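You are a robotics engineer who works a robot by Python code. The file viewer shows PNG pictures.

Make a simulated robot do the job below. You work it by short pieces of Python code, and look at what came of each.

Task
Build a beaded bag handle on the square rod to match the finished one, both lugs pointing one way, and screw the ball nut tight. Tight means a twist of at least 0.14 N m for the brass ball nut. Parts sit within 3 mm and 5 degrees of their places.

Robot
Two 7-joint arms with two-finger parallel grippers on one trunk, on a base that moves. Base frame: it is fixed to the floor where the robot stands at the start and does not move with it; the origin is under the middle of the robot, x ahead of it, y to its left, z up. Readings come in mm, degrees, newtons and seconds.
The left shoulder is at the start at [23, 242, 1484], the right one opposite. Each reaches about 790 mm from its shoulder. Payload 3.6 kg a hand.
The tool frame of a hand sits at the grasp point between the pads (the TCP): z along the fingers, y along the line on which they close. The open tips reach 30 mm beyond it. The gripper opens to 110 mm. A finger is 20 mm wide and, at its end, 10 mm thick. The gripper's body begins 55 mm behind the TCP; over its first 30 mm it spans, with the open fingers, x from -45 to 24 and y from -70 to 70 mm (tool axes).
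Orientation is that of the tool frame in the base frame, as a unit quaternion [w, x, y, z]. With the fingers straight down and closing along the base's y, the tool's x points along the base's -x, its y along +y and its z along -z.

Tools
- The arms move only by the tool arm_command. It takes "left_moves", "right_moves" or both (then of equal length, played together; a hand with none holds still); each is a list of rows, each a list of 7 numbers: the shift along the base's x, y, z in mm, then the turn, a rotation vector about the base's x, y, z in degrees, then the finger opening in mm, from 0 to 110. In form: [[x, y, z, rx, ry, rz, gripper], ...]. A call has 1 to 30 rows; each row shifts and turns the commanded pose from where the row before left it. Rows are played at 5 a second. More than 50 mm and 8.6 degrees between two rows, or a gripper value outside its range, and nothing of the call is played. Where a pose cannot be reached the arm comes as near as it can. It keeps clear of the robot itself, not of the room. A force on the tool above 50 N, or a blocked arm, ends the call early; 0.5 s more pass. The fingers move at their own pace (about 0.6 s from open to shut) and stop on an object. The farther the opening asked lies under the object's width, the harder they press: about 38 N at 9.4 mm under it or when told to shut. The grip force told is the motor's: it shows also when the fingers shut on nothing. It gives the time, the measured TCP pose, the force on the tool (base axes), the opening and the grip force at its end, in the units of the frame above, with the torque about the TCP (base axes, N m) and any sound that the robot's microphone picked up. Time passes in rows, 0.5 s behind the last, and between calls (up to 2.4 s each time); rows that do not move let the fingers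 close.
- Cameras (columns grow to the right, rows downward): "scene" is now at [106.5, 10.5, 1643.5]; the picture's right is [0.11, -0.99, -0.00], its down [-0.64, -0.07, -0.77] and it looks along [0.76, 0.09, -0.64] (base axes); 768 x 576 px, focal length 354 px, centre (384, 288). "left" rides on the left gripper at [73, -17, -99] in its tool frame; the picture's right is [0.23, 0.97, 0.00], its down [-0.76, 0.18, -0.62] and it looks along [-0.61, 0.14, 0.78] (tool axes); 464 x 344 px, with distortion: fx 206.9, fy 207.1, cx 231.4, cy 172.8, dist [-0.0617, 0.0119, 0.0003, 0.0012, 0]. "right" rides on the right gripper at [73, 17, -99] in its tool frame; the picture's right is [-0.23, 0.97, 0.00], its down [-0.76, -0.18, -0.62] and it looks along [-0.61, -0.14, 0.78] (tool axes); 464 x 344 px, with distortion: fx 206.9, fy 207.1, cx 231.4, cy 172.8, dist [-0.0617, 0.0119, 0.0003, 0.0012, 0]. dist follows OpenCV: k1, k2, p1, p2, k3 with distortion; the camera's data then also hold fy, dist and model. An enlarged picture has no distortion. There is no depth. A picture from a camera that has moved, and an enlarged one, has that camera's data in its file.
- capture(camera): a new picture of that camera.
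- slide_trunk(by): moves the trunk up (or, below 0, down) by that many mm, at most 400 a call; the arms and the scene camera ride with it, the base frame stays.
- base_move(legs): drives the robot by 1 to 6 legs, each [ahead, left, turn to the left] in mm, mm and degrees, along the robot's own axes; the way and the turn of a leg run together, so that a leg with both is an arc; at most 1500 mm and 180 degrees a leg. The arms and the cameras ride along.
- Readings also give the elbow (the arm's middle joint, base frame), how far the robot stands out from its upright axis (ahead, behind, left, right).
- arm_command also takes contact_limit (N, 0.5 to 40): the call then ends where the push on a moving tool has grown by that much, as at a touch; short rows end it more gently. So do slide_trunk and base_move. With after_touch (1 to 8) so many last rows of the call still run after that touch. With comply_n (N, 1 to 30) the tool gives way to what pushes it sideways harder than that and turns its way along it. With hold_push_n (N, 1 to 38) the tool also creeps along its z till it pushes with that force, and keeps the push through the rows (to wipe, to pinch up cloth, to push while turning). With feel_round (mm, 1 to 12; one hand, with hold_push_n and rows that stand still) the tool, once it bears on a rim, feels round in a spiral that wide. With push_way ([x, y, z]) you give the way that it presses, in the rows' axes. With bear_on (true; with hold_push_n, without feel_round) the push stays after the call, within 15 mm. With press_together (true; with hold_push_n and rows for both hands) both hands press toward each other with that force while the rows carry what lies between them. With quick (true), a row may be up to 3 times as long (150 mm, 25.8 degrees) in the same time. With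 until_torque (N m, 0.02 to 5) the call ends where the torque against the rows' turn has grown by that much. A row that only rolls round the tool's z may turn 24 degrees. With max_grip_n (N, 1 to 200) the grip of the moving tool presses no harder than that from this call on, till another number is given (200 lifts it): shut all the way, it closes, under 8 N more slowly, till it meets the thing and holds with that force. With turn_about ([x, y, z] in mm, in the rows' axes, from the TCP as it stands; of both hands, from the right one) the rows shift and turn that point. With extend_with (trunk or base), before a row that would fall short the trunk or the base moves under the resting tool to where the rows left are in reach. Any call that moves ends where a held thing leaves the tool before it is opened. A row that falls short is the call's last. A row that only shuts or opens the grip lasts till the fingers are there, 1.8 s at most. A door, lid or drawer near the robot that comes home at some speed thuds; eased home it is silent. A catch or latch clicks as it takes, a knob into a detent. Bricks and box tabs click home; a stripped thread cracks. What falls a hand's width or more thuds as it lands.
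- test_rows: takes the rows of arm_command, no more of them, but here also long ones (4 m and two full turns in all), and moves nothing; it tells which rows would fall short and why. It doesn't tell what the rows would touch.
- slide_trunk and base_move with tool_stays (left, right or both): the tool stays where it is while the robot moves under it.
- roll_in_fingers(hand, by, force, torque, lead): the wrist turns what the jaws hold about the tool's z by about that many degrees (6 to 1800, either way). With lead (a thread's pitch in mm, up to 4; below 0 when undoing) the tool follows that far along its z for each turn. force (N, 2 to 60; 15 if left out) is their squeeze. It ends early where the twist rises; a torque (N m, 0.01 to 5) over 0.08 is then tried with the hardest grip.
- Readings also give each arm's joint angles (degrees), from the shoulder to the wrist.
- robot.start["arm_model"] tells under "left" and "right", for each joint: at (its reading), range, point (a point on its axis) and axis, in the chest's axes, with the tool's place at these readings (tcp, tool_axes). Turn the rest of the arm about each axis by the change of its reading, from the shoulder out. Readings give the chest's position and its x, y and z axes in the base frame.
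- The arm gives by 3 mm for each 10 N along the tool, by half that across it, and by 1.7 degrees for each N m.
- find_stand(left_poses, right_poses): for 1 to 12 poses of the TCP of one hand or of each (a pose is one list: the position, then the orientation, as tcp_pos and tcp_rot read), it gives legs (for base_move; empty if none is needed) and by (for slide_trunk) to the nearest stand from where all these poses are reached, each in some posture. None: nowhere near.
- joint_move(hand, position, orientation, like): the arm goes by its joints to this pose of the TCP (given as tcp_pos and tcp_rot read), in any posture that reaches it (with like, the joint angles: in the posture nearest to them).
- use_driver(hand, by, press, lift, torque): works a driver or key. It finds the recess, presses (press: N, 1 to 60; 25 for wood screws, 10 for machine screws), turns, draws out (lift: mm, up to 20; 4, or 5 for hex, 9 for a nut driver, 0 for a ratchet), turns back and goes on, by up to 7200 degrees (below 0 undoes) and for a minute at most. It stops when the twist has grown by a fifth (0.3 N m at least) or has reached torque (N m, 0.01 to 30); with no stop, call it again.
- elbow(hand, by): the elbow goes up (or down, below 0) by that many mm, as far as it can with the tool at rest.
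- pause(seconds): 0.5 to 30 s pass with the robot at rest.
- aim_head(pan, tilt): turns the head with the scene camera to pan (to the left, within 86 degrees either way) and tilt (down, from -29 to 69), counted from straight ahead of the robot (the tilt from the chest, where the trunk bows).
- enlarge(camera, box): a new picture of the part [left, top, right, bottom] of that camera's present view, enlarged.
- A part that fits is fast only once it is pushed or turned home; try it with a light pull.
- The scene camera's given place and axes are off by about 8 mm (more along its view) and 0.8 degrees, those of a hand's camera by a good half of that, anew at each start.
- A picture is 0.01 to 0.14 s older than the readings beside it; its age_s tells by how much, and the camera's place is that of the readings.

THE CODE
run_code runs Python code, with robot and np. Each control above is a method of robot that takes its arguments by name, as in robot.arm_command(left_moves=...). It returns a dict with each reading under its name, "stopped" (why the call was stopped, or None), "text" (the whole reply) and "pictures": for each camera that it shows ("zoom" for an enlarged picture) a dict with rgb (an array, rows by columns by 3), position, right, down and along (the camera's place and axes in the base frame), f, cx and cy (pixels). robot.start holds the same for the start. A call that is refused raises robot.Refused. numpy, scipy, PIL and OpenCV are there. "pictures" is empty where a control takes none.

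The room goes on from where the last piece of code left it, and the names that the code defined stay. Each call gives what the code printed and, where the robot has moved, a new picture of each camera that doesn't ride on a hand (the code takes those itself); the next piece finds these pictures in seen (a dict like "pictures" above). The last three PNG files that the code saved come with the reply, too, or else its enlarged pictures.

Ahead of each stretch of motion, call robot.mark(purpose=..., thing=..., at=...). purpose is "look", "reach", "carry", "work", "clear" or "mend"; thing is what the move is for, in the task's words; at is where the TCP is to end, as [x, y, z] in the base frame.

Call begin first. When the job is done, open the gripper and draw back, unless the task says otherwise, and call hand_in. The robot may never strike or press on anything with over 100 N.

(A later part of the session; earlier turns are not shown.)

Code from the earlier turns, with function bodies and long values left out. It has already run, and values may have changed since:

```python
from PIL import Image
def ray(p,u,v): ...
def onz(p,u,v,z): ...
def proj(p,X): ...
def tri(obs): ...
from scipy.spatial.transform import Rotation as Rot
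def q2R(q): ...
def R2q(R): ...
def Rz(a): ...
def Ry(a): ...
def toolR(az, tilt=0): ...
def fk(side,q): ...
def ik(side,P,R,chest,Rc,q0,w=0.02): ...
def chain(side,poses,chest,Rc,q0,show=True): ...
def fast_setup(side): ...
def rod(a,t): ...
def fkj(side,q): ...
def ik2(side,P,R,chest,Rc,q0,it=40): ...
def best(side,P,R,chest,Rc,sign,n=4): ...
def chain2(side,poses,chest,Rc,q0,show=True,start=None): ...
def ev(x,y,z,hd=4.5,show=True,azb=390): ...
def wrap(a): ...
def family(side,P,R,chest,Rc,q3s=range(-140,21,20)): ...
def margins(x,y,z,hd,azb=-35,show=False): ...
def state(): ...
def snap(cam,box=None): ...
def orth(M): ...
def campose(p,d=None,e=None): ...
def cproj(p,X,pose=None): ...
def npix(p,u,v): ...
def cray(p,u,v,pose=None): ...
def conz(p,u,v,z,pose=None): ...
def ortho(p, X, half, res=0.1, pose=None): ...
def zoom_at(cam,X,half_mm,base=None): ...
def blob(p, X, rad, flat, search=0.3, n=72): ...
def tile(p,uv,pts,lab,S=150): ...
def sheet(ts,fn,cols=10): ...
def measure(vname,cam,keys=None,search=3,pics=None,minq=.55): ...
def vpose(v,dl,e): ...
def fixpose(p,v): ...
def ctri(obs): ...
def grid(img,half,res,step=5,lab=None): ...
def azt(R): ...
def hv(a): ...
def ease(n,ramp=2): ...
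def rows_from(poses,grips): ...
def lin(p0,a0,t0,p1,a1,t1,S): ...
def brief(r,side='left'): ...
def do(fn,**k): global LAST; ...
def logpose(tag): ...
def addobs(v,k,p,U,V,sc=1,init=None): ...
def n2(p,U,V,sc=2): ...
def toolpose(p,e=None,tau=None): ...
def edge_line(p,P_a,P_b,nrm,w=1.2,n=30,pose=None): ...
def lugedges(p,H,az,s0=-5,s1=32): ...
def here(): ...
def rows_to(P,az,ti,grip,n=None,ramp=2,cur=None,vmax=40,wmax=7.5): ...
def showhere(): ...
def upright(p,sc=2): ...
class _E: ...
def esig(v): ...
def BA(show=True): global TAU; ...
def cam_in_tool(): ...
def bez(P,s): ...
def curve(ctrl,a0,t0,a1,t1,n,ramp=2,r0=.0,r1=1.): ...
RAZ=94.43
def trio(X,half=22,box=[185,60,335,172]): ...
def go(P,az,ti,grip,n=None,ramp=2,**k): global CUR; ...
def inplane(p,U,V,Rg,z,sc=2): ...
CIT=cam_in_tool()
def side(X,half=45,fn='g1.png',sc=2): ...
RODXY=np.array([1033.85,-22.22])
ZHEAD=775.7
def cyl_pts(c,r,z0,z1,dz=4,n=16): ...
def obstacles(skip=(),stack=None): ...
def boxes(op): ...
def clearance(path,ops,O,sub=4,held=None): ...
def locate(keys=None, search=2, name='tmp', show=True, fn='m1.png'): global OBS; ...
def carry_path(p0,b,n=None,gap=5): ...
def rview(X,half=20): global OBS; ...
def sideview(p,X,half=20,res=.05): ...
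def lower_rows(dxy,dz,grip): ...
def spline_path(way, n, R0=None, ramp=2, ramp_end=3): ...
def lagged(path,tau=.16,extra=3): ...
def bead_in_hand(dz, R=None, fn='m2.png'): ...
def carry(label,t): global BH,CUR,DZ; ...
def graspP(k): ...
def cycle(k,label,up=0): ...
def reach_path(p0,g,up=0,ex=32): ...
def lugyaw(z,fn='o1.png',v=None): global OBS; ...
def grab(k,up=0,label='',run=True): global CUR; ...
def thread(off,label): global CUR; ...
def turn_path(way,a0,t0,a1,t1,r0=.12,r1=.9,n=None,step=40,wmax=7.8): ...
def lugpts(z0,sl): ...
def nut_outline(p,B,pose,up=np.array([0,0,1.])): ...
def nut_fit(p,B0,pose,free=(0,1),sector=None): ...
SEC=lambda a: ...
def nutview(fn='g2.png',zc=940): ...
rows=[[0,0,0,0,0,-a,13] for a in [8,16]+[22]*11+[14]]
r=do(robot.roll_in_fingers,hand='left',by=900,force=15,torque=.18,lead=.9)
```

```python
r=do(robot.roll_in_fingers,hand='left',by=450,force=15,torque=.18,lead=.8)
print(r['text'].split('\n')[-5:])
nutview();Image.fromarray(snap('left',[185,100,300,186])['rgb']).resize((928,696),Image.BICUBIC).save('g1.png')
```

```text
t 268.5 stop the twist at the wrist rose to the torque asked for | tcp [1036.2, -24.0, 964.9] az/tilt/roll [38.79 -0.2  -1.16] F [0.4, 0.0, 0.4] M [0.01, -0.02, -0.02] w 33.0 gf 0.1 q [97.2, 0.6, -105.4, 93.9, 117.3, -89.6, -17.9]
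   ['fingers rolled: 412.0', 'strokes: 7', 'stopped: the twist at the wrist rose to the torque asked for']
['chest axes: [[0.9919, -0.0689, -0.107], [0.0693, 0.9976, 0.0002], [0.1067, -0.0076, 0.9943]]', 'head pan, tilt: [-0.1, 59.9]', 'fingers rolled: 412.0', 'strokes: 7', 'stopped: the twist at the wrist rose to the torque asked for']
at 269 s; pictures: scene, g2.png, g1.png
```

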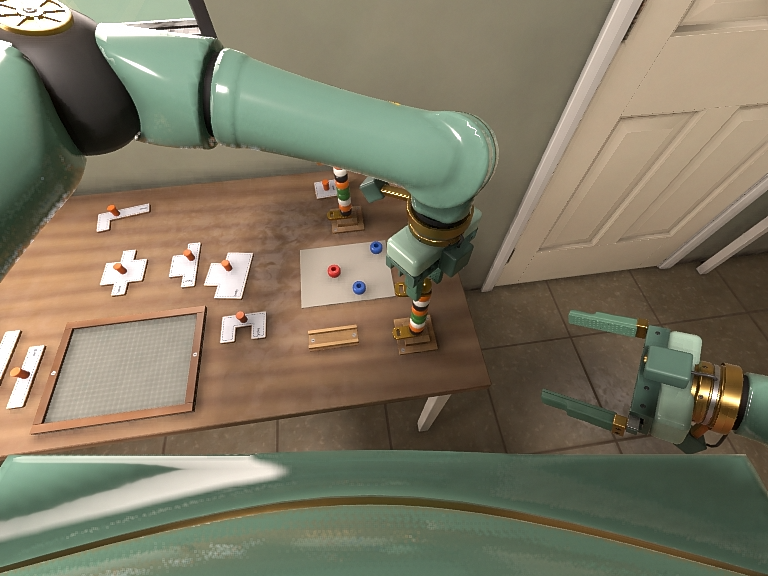

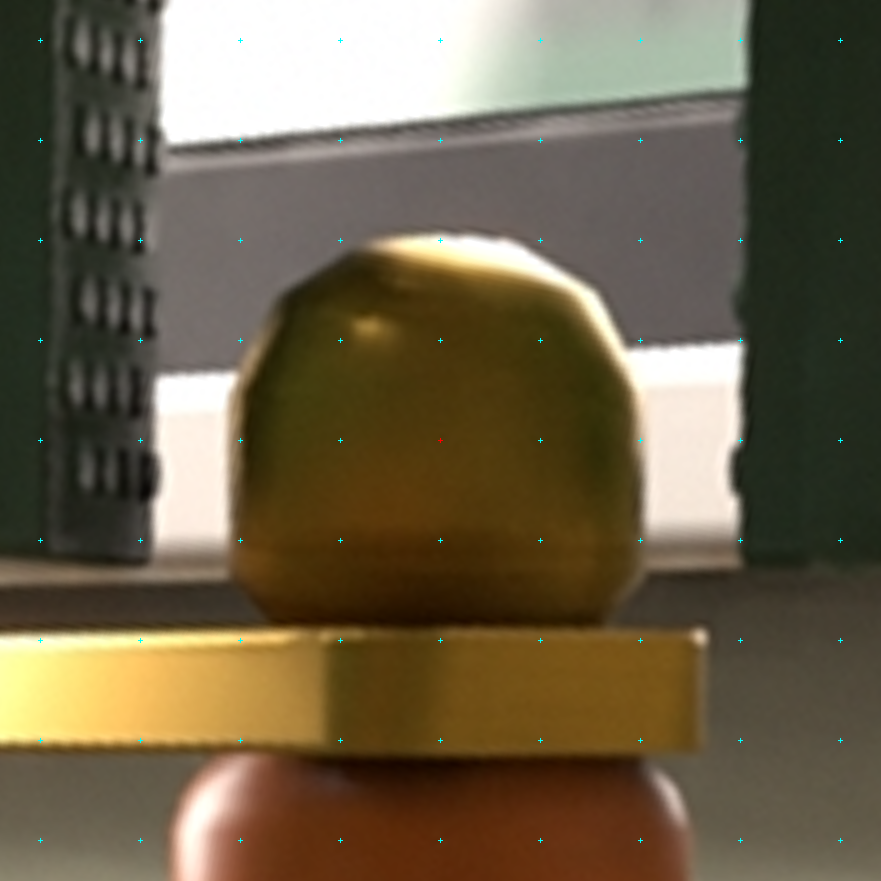

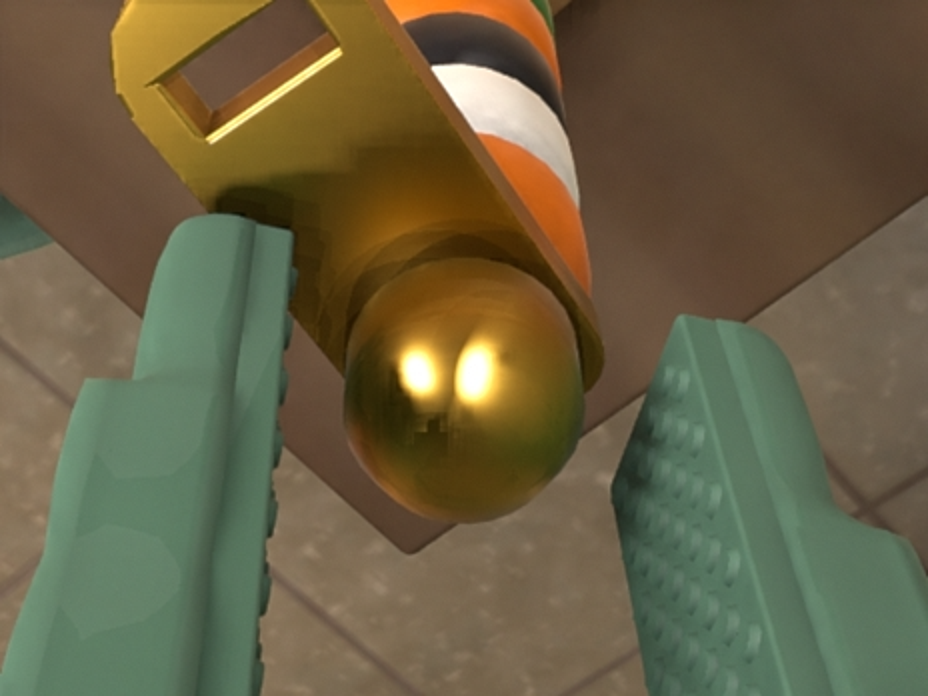

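```python
p=lugyaw(ZHEAD+6,'o1.png')
ZTOP=930.6
X=np.r_[RODXY,ZTOP];pt_=fixpose(zoom_at('scene',X+[0,15,0],35),'st');print('top, scene',[np.round(edge_line(pt_,X+24*hv(RAZ)+sg*11*hv(RAZ+90),X+34*hv(RAZ)+sg*11*hv(RAZ+90),hv(RAZ+90),w=4),2).tolist() for sg in(1,-1)])
t,Rt=locate()
pl_=zoom_at('left',X+[0,15,0],36);pl_['Rfix'],pl_['ofix']=Rt@CIT[0],t+Rt@CIT[1]
pb_=zoom_at('left',np.r_[RODXY,ZHEAD+6]+[0,15,0],36)
ims=[grid(ortho(pt_,X+[0,15,0],35,.1),35,.1),grid(ortho(pl_,X+[0,15,0],35,.1),35,.1)]
Image.fromarray(np.hstack(ims)).save('g1.png')
print('top, hand cam',[np.round(edge_line(pl_,X+14*hv(RAZ)+sg*11*hv(RAZ+90),X+34*hv(RAZ)+sg*11*hv(RAZ+90),hv(RAZ+90),w=4),2).tolist() for sg in(1,-1)])
```

```text
lug edges (offset, angle, share) [[0.56, 0.66, 1.0], [0.5, 1.09, 0.97]]
top, scene [[-3.47, -7.85, 0.5], [0.2, -5.47, 0.7]]
   located [1034.05  -22.82  963.92] [38.73 -0.3  -1.04] sd [0.38 0.37 0.64] off cmd [  1.11  -0.87 -12.28] ['s_b1', 's_b2'] res 0.05
top, hand cam [[-3.65, -1.85, 0.43], [-3.37, -0.41, 0.33]]
at 269 s; pictures: o1.png, m1.png, g1.png
```

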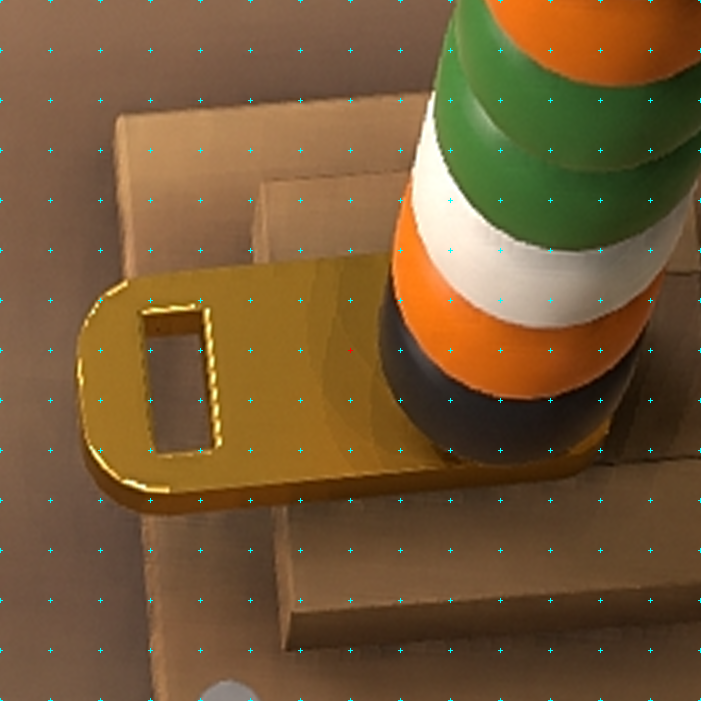

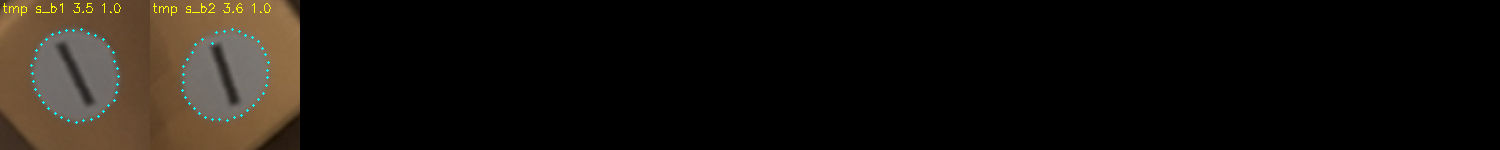

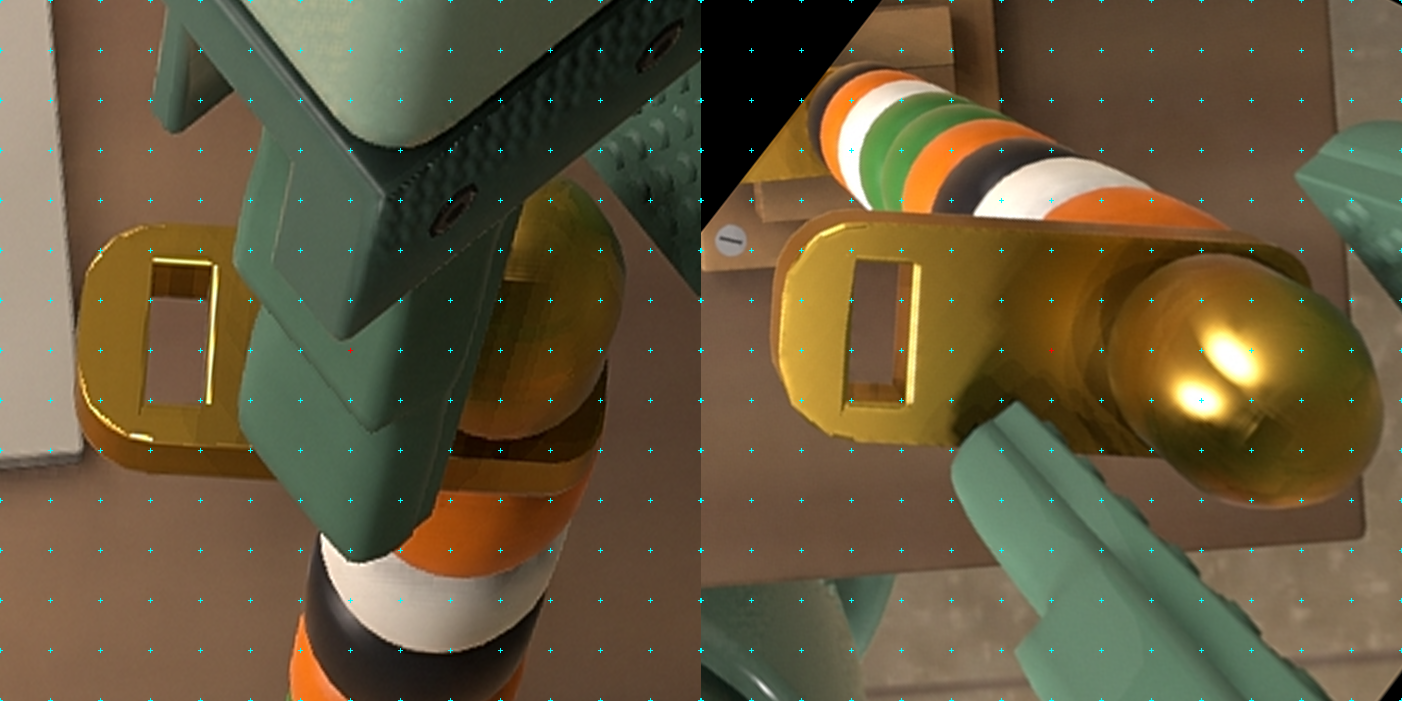

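```python
TAZ=87.0;CUR=(t.copy(),Rt.copy())
gT=np.r_[RODXY,951.8]+27*hv(TAZ)
R0=Rt;a0=azt(Rt)[0];E0=Rot.from_matrix(R0@toolR(a0,0).T).as_rotvec();n=10;S=ease(n,1);path=[]
for s in S:
    u=np.clip(s/.72,0,1);a=a0+(TAZ-a0)*u;w=np.clip((s-.55)/.45,0,1);w=w*w*(3-2*w)
    P=np.r_[t[:2]+(RODXY-t[:2])*u,t[2]+(951.8-t[2])*w]+27*np.clip(s/.8,0,1)*hv(a)
    path.append((P,Rot.from_rotvec(E0*(1-u)).as_matrix()@toolR(a,0)))
O={'nut':cyl_pts(RODXY,10.4,931,950),'stack':cyl_pts(RODXY,13,880,923),'lug':np.array([np.r_[RODXY,924.6+dz]+s*hv(TAZ)+w*hv(TAZ+90) for s in np.linspace(-11,43,14) for w in np.linspace(-11,11,6) for dz in(0,6)])}
print(clearance(path,34,O),[np.round(p[0],1).tolist() for p in path[::2]])
rows=rows_from(path,[34]*n)+[[0,0,0,0,0,0,34]];print(np.linalg.norm(np.array(rows)[:,3:6],axis=1).max(),robot.test_rows(left_moves=rows)['text'])
robot.mark(purpose='mend',thing='top lug, dragged out of line by the nut',at=gT.tolist())
r=do(robot.arm_command,left_moves=rows);CUR=path[-1]
t,Rt=locate()
zf=snap('left',[185,100,300,215]);Image.fromarray(zf['rgb']).resize((928,696),Image.BICUBIC).save('g1.png')
zf['Rfix'],zf['ofix']=Rt@CIT[0],t+Rt@CIT[1];X=np.r_[RODXY,ZTOP]
print([np.round(edge_line(zf,X+13*hv(TAZ)+sg*11*hv(TAZ+90),X+34*hv(TAZ)+sg*11*hv(TAZ+90),hv(TAZ+90),w=1.5),2).tolist() for sg in(1,-1)],'rod in tool',Rt.T@(X-t))
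Image.fromarray(grid(ortho(zf,X+[0,15,0],35,.1),35,.1)).save('g2.png')
```

```text
{'lug': (3.1, 6, 1), 'nut': (6.3, 1, 1), 'stack': (11.1, 10, 0)} [[1034.1, -22.8, 963.9], [1037.6, -18.4, 963.9], [1039.5, -10.6, 963.9], [1037.6, -2.0, 963.3], [1035.3, 4.7, 955.6], [1035.3, 4.7, 951.8]]
7.451254815460752 every row is in reach
t 270.8 stop None | tcp [1036.2, 3.1, 953.6] az/tilt/roll [86.76  0.24 -0.09] F [-0.8, 0.0, 1.4] M [0.0, 0.02, -0.02] w 34.3 gf 0.0 q [102.1, 3.5, -113.0, 99.2, 115.3, -79.1, 27.0]
   ["left joints allow a turn about the tool's z of: [210.0, -180.0]"]
   located [1035.34    4.4   952.07] [86.79  0.17 -0.28] sd [0.27 0.33 0.24] off cmd [ 0.08 -0.35  0.27] ['b1', 's_ch2', 's_b1', 's_b2'] res 0.06
[[0.4, 0.22, 0.87], [-0.14, 0.02, 0.9]] rod in tool [-26.72   0.1   21.39]
at 271 s; pictures: scene, m1.png, g1.png, g2.png
```

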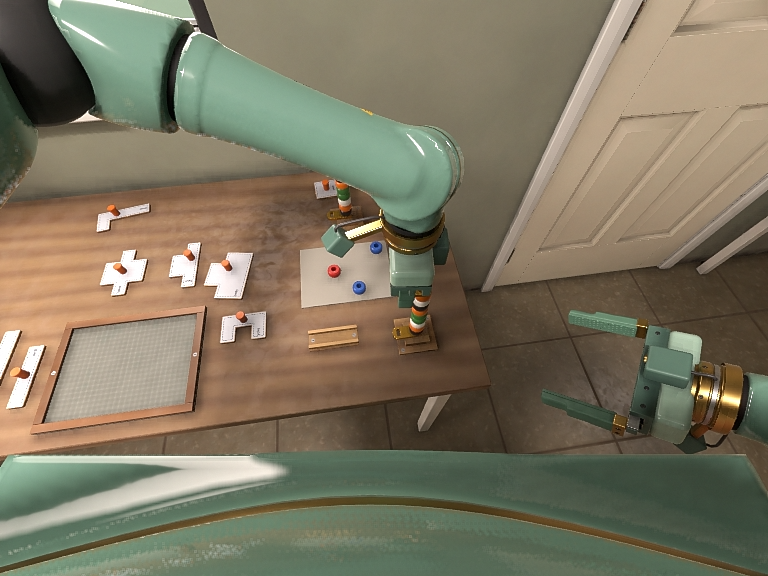

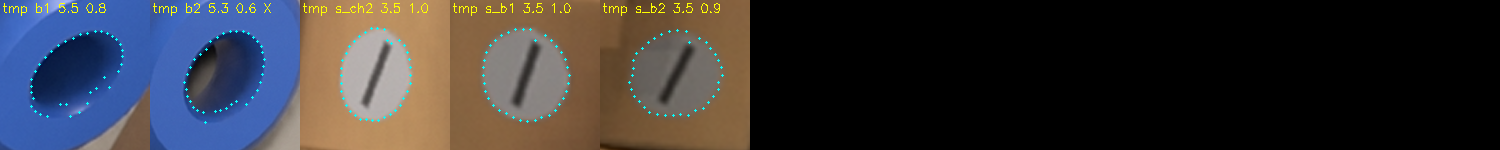

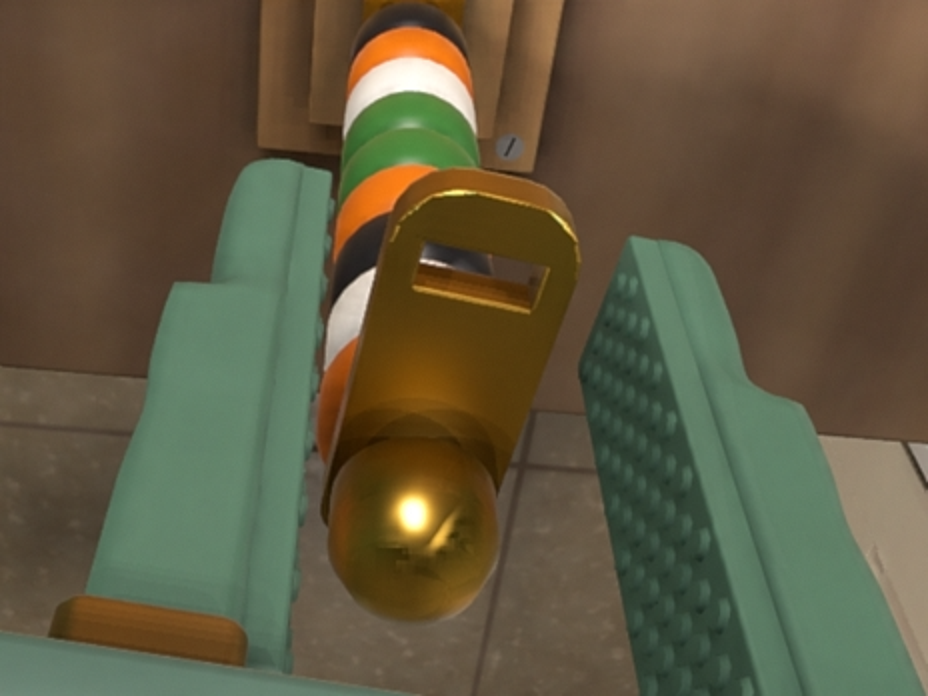

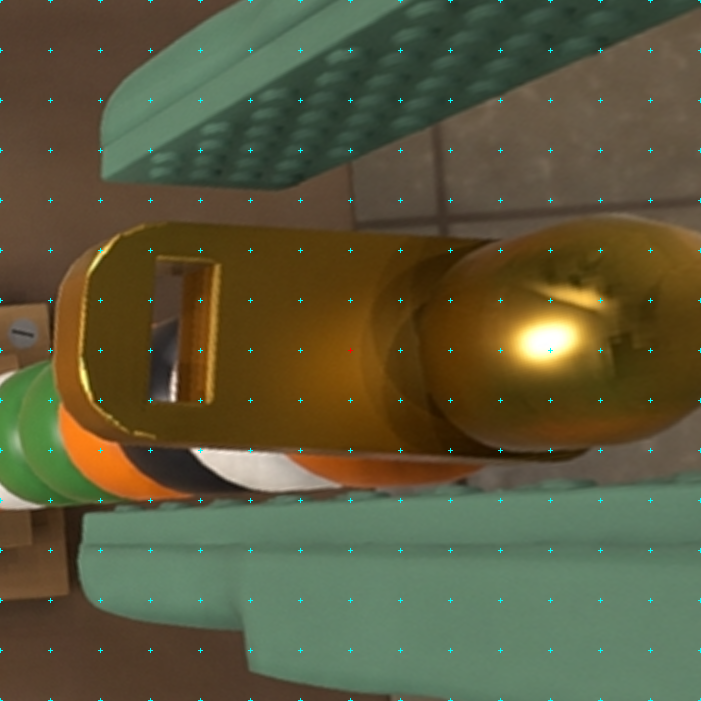

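```python
piv=[float(v) for v in np.r_[RODXY,927.6]-t];print(piv)
r=do(robot.arm_command,left_moves=[[0,0,0,0,0,0,11]]+[[0,0,0,0,0,a,11] for a in(1,1.5,1.5,1.5,1.2,.8)],turn_about=piv,until_torque=.5)
def yaws():
    global t,Rt
    p=lugyaw(ZHEAD+6,'o1.png')
    t,Rt=locate();a=azt(Rt)[0]
    zf=snap('left',[185,100,300,215]);zf['Rfix'],zf['ofix']=Rt@CIT[0],t+Rt@CIT[1];X=np.r_[RODXY,ZTOP]
    print('top edges about',round(a,2),[np.round(edge_line(zf,X+13*hv(a)+sg*11*hv(a+90),X+34*hv(a)+sg*11*hv(a+90),hv(a+90),w=1.5),2).tolist() for sg in(1,-1)])
    Image.fromarray(grid(ortho(zf,X+[0,15,0],35,.1),35,.1)).save('g2.png');nutview('g1.png')
yaws()
```

```text
[-1.494111483312281, -26.615039066849498, -24.472741247677618]
t 273.2 stop None | tcp [1034.7, 3.4, 953.9] az/tilt/roll [94.3   0.41 -0.23] F [1.0, 0.2, 0.0] M [0.0, 0.13, -0.03] w 20.9 gf 36.9 q [103.2, 2.8, -114.0, 99.5, 115.9, -77.9, 34.6]
   ["left joints allow a turn about the tool's z of: [220.0, -180.0]"]
lug edges (offset, angle, share) [[1.06, 0.67, 0.97], [1.05, 0.8, 0.97]]
   located [1032.47    4.    951.67] [94.28  0.35 -0.31] sd [0.3  0.32 0.23] off cmd [-2.79 -0.74 -0.13] ['r', 'b2', 's_ch2', 's_b1', 's_b2'] res 0.08
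top edges about 94.28 [[1.25, 3.2, 0.4], [-0.01, 0.46, 0.47]]
at 273 s; pictures: scene, m1.png, g2.png, g1.png
```

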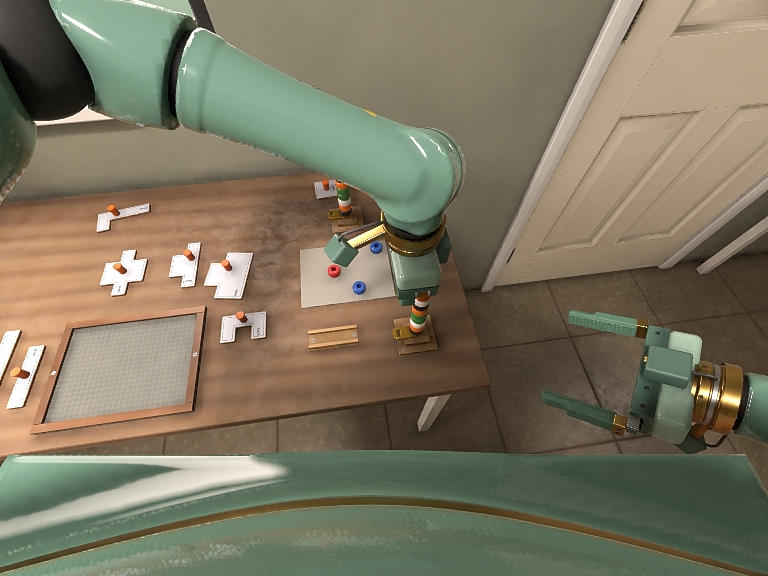

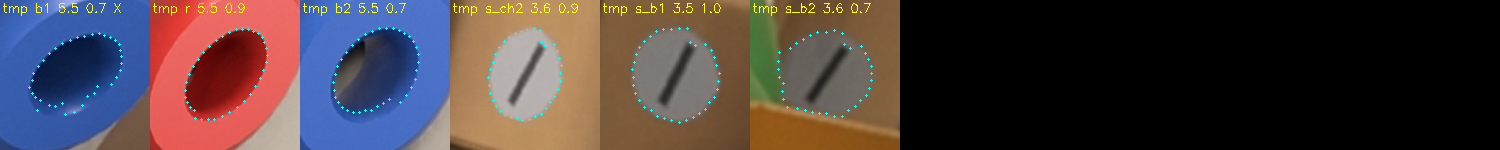

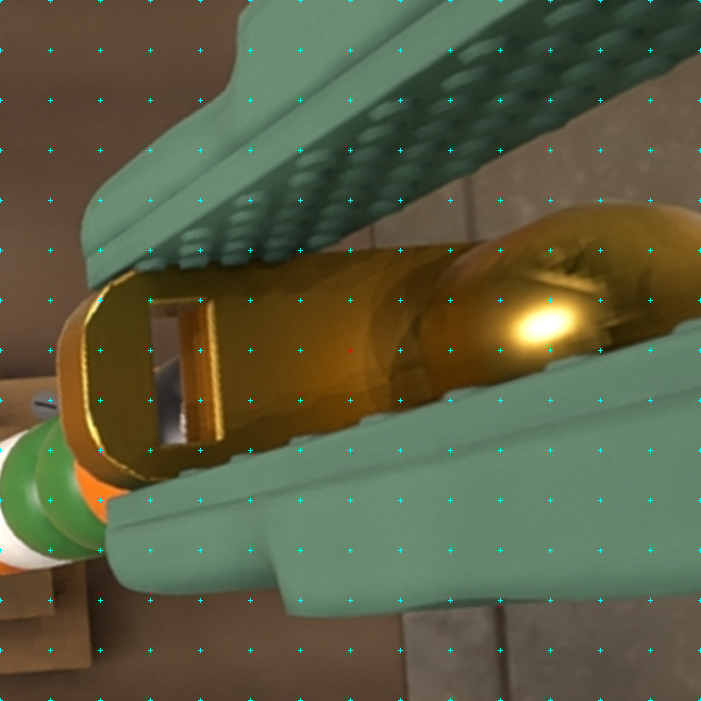

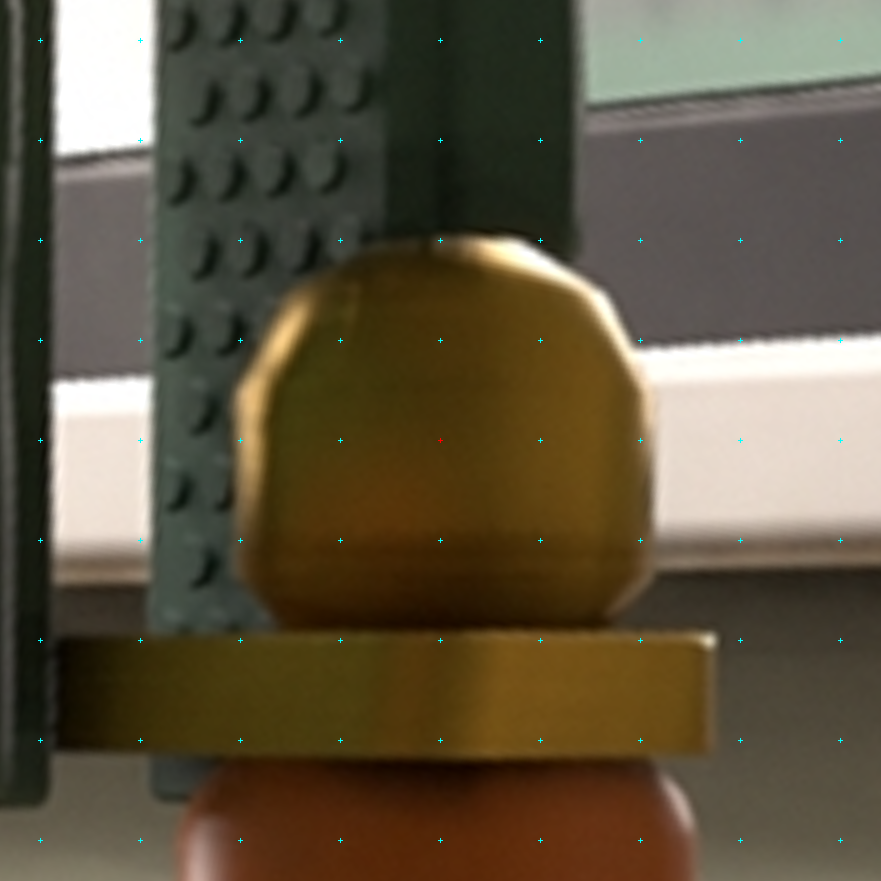

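```python
ZB=ZHEAD+6;X=np.r_[RODXY,ZB]
ps=fixpose(zoom_at('scene',X+[0,15,0],35),'st');pl_=zoom_at('left',X+[0,20,0],30);pl_['Rfix'],pl_['ofix']=Rt@CIT[0],t+Rt@CIT[1]
Image.fromarray(np.hstack([grid(ortho(ps,X+[0,15,0],35,.08),35,.08),grid(ortho(pl_,X+[0,15,0],35,.08),35,.08)])).save('g1.png')
for nm,p_ in(('scene',ps),('hand',pl_)): print(nm,[np.round(edge_line(p_,X+a*hv(RAZ)+sg*11*hv(RAZ+90),X+34*hv(RAZ)+sg*11*hv(RAZ+90),hv(RAZ+90),w=2),2).tolist() for sg,a in((1,6),(-1,13))])
p=rview(np.r_[RODXY,785],30);im,e=sideview(p,np.r_[RODXY,785],35,.07);Image.fromarray(grid(im,35,.07)).save('g2.png')
```

```text
scene [[1.03, 2.19, 0.97], [1.13, 2.18, 1.0]]
hand [[1.07, 2.28, 1.0], [1.2, 2.47, 0.97]]
at 273 s; pictures: g1.png, g2.png
```

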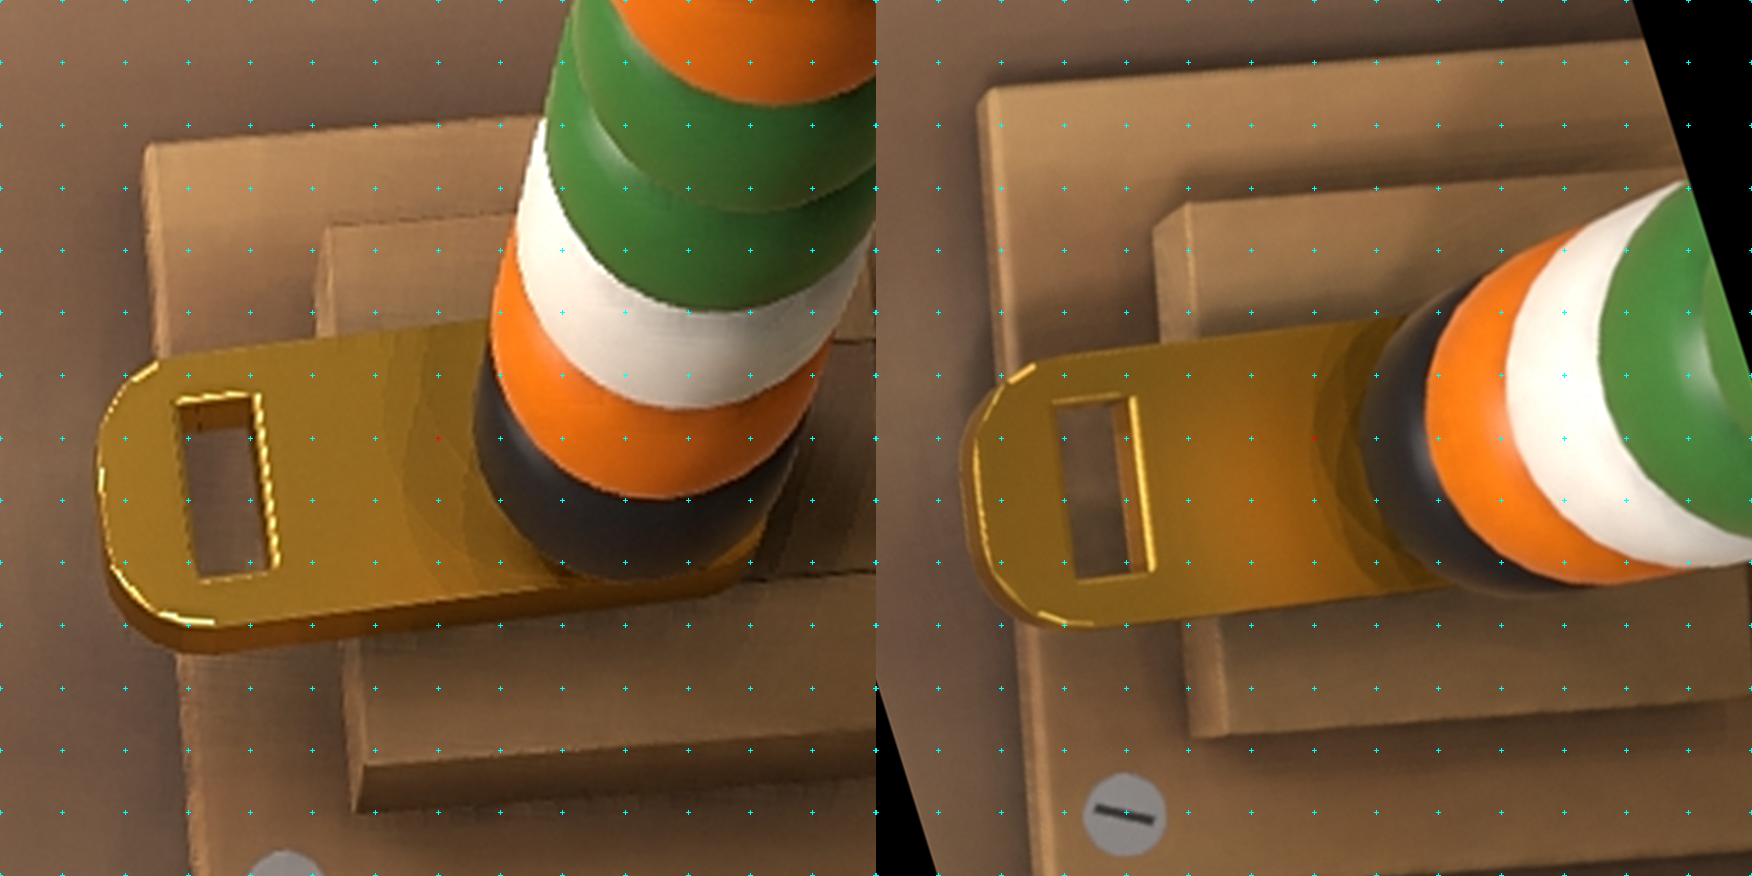

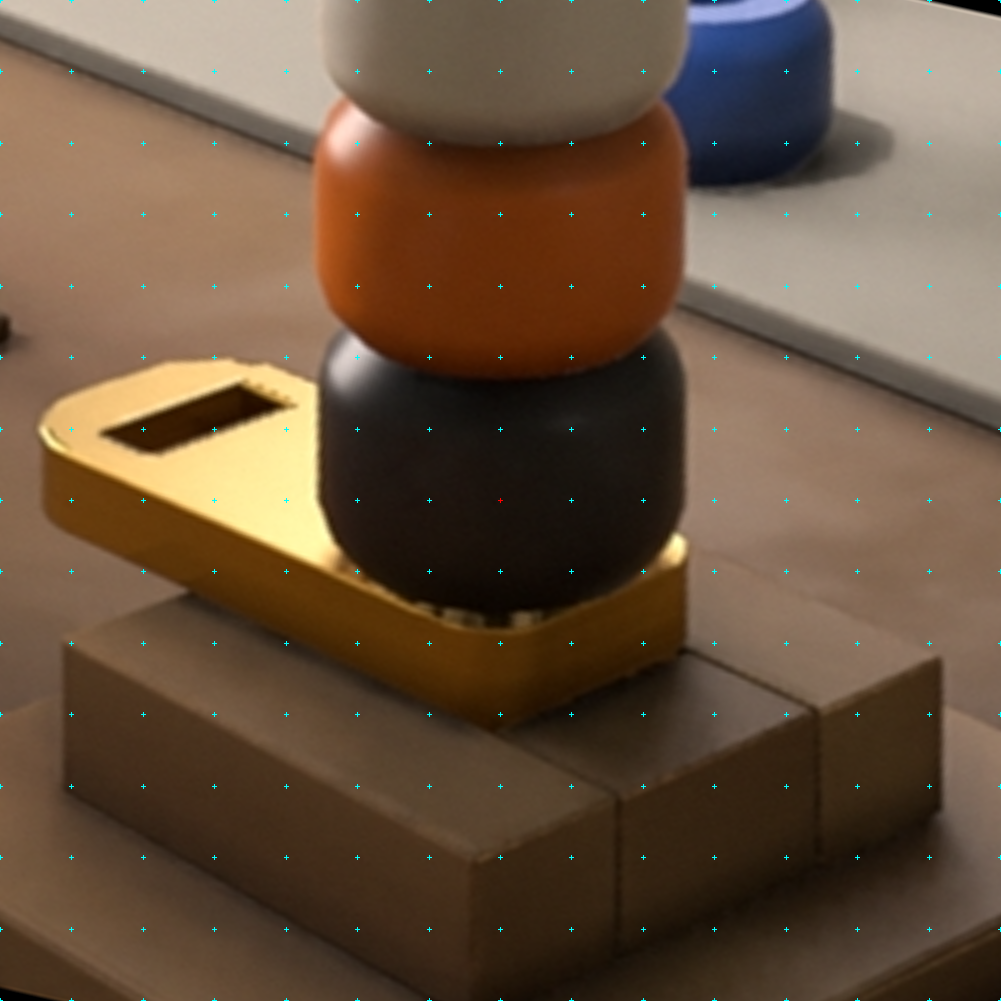

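```python
piv=[float(v) for v in np.r_[RODXY,927.6]-t]
r=do(robot.arm_command,left_moves=[[0,0,0,0,0,.8,11],[0,0,0,0,0,.7,11],[0,0,0,0,0,0,11],[0,0,0,0,0,0,34]],turn_about=piv)
def both():
    global t,Rt
    t,Rt=locate();out={}
    for nm,z,s0 in(('low',ZB,13),('top',ZTOP,13)):
        X=np.r_[RODXY,z];p_=zoom_at('left',X+[0,20,0],32)
        if p_ is None: continue
        p_['Rfix'],p_['ofix']=Rt@CIT[0],t+Rt@CIT[1]
        print(nm,[np.round(edge_line(p_,X+s0*hv(RAZ)+sg*11*hv(RAZ+90),X+34*hv(RAZ)+sg*11*hv(RAZ+90),hv(RAZ+90),w=2.6),2).tolist() for sg in(1,-1)])
        out[nm]=grid(ortho(p_,X+[0,15,0],35,.1),35,.1,lab=nm)
    Image.fromarray(np.hstack(list(out.values()))).save('g1.png')
both()
```

```text
t 274.5 stop None | tcp [1032.9, 2.3, 955.3] az/tilt/roll [96.16  0.42 -0.22] F [0.2, -0.2, 0.0] M [0.05, 0.02, -0.03] w 34.0 gf 0.0 q [103.6, 2.8, -114.1, 99.9, 116.0, -77.6, 36.5]
   ["left joints allow a turn about the tool's z of: [220.0, -180.0]"]
   located [1031.69    4.32  953.38] [96.09  0.25 -0.21] sd [0.23 0.39 0.3 ] off cmd [-3.57 -0.42  1.58] ['r', 'b2', 's_ch2', 's_b1', 's_m1'] res 0.08
low [[1.27, 2.38, 0.73], [1.23, 2.33, 0.97]]
top [[1.12, 1.01, 0.8], [0.58, 0.87, 1.0]]
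at 274 s; pictures: scene, m1.png, g1.png
```

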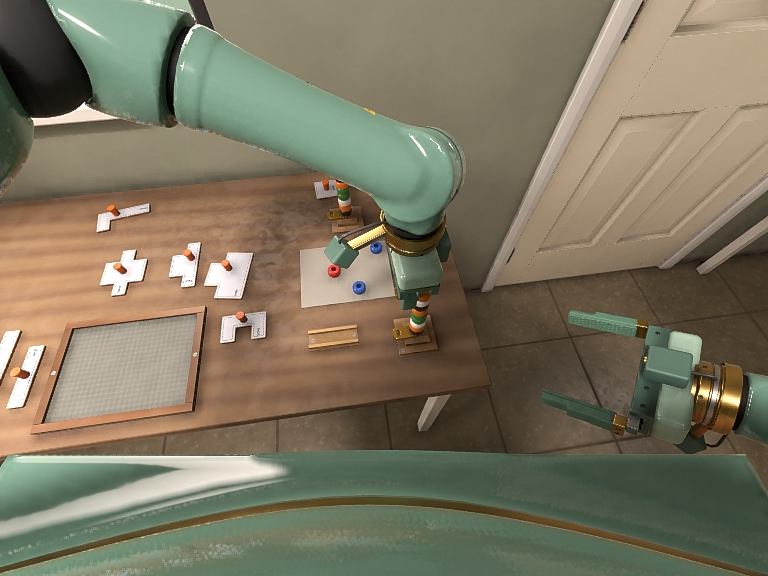

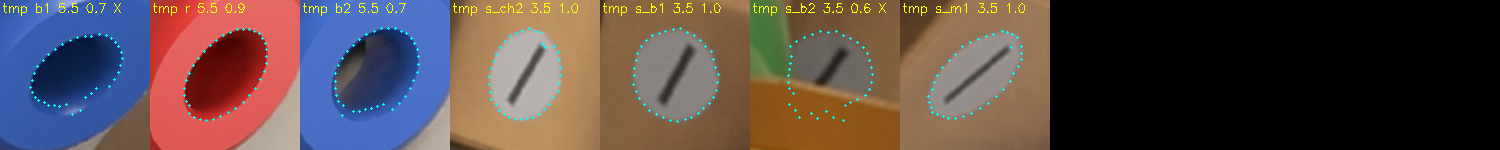

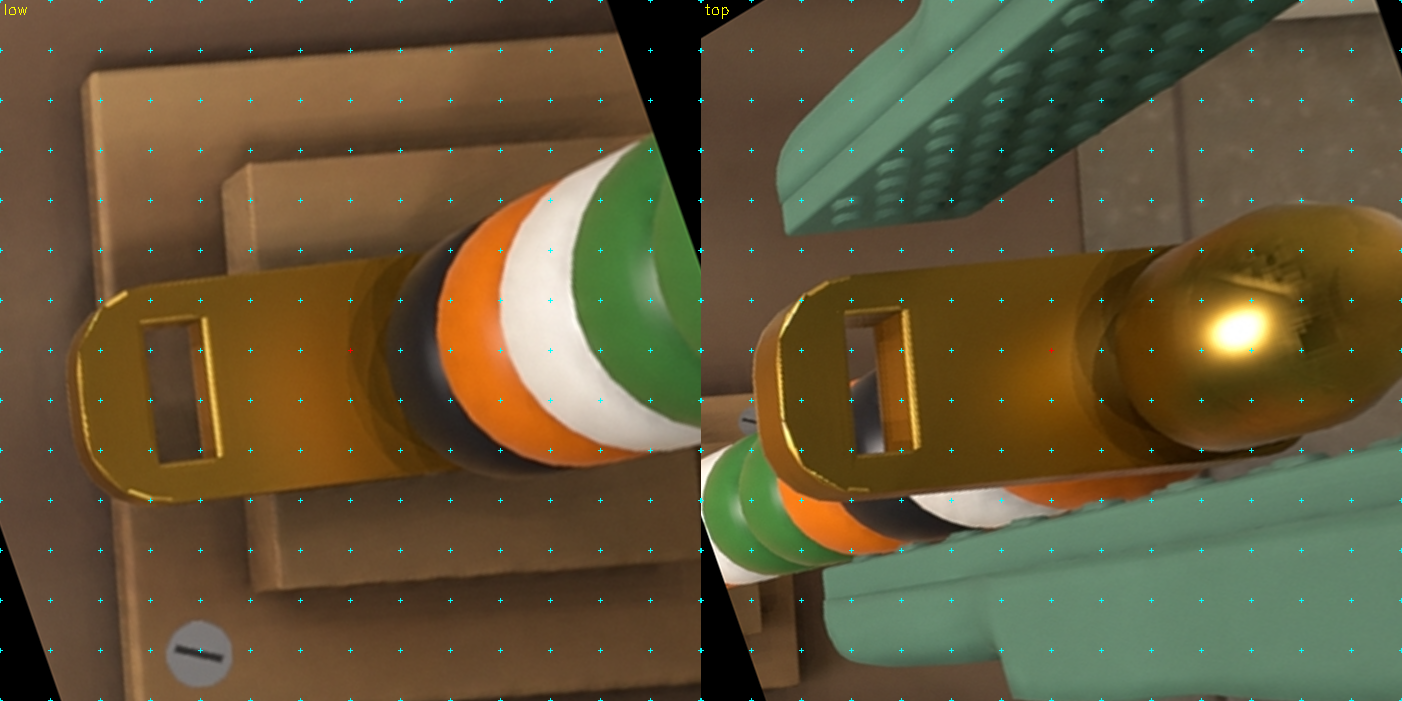

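```python
CUR=(t.copy(),Rt.copy());gN2=np.array([1033.6,-22.1,963.4])
robot.mark(purpose='work',thing='ball nut',at=gN2.tolist())
rows=rows_to(gN2,96,0,34,n=4,ramp=1,cur=CUR)+[[0,0,0,0,0,0,34],[0,0,0,0,0,0,0],[0,0,0,0,0,0,0],[0,0,0,0,0,0,0]]
r=do(robot.arm_command,left_moves=rows);CUR=(gN2,toolR(96,0));M0=r['left_moment']
r=do(robot.arm_command,left_moves=[[0,0,0,0,0,-.6,0]]*10+[[0,0,0,0,0,0,0]]*3,until_torque=.2)
both();nutview('g2.png')
```

```text
t 276.4 stop None | tcp [1033.5, -22.5, 964.9] az/tilt/roll [95.68 -0.08  0.08] F [-0.4, 1.0, 0.0] M [0.0, 0.07, -0.02] w 18.8 gf 38.4 q [103.8, -1.1, -112.5, 95.3, 118.4, -79.0, 35.6]
   ["left joints allow a turn about the tool's z of: [220.0, -170.0]"]
t 280.1 stop None | tcp [1033.1, -22.3, 964.9] az/tilt/roll [90.   -0.24  0.24] F [0.8, 0.3, 1.3] M [0.04, -0.02, 0.06] w 18.8 gf 38.1 q [103.1, -0.7, -111.7, 95.5, 117.8, -79.9, 30.8]
   ["left joints allow a turn about the tool's z of: [220.0, -180.0]"]
   located [1032.6   -21.9   962.04] [90.02 -0.23  0.24] sd [0.36 0.37 0.36] off cmd [-1.    0.2  -1.36] ['b2', 's_b1'] res 0.02
low [[-0.17, -1.48, 1.0], [-0.15, -1.39, 1.0]]
top [[0.31, -3.95, 0.87], [-0.18, -4.0, 0.8]]
at 280 s; pictures: scene, m1.png, g1.png, g2.png
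```

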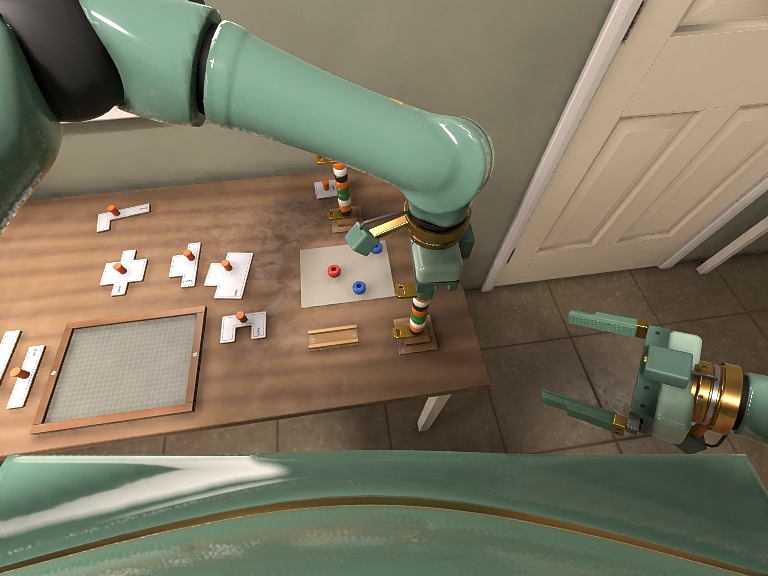

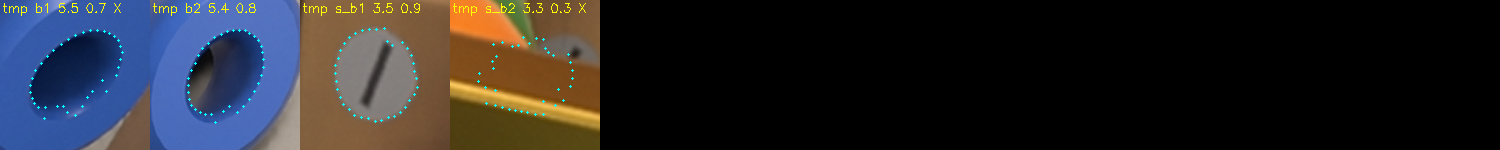

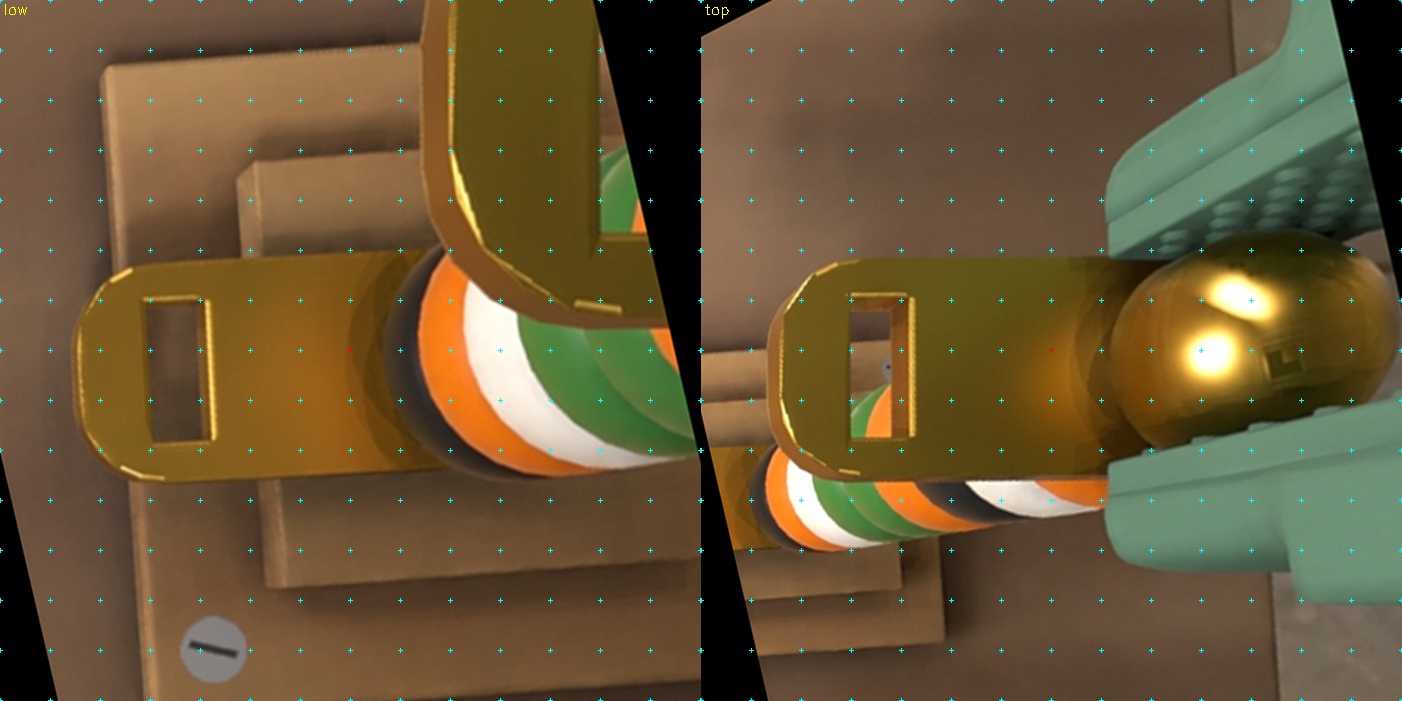

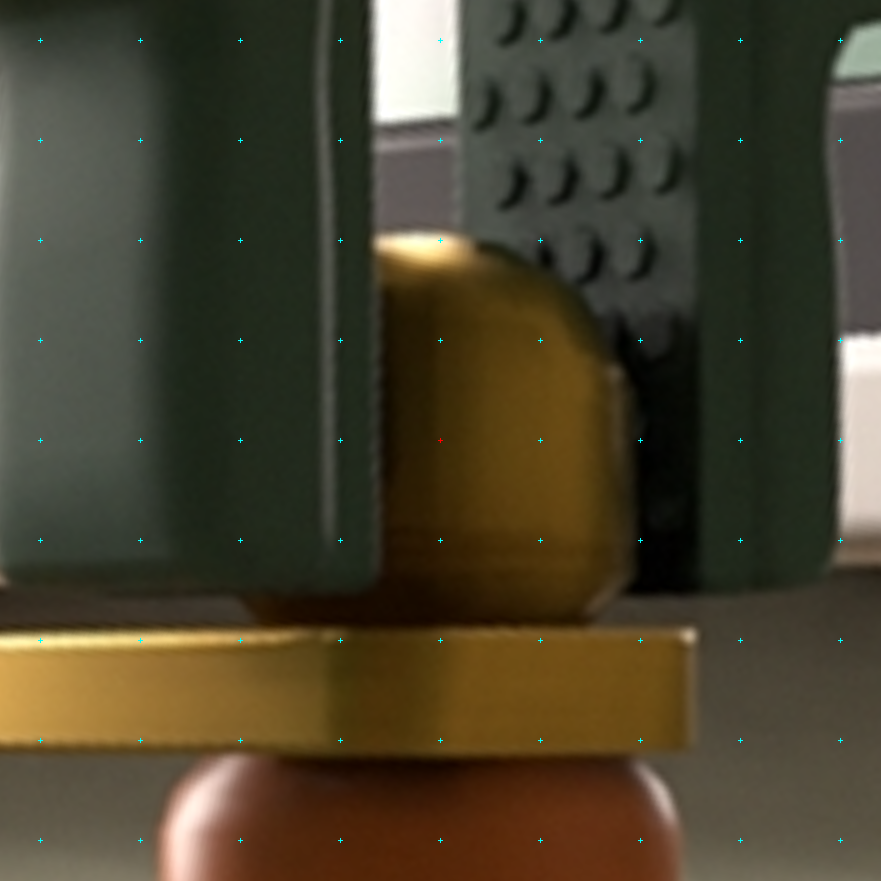

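```python
r=do(robot.arm_command,left_moves=[[0,0,0,0,0,-1,0]]*3,until_torque=.16)
print(r['text'][:330])
r=do(robot.pause,seconds=1);print([l for l in r['text'].split('\n') if 'left' in l and ('force' in l or 'moment' in l) or 'mean' in l])
both()
```

```text
t 281.2 stop None | tcp [1033.1, -22.7, 964.9] az/tilt/roll [87.08  0.09  0.24] F [0.6, 0.3, 1.1] M [0.01, 0.04, 0.07] w 18.8 gf 38.3 q [102.7, -0.7, -111.4, 95.4, 117.7, -80.6, 28.1]
   ["left joints allow a turn about the tool's z of: [210.0, -180.0]"]
clock: 281.2
left_tcp_pos: [1033.1, -22.7, 964.9]
left_tcp_rot: [0.001, 0.725, 0.689, 0.002]
left_force: [0.6, 0.3, 1.1]
left_moment: [0.01, 0.04, 0.07]
left_grip_width: 18.8
left_gripper_force: 38.3
left_joint angles: [102.7, -0.7, -111.4, 95.4, 117.7, -80.6, 28.1]
left_elbow: [1042.1, 246.8, 1262.0]
right_tcp_pos: [907.7, -199
t 282.2 stop None | tcp [1033.2, -22.7, 964.9] az/tilt/roll [86.92  0.09  0.24] F [-0.1, 0.0, 0.6] M [0.0, 0.05, 0.04] w 18.8 gf 38.9 q [102.7, -0.7, -111.3, 95.4, 117.7, -80.6, 28.0]
['left_force: [-0.1, 0.0, 0.6]', 'left_mean force: [0.36, 0.29, 1.31]', 'left_moment: [0.0, 0.05, 0.04]', 'left_gripper_force: 38.9', 'right_mean force: [0.41, -0.01, -0.12]']
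   located [1033.13  -22.37  962.31] [87.   -0.09  0.14] sd [0.3  0.34 0.31] off cmd [-0.47 -0.27 -1.09] ['b1', 'b2', 's_b1'] res 0.07
low [[-0.24, -1.72, 0.97], [-0.24, -1.11, 1.0]]
top [[-1.0, -5.75, 0.73], [-1.56, -5.82, 0.67]]
at 282 s; pictures: scene, m1.png, g1.png
```

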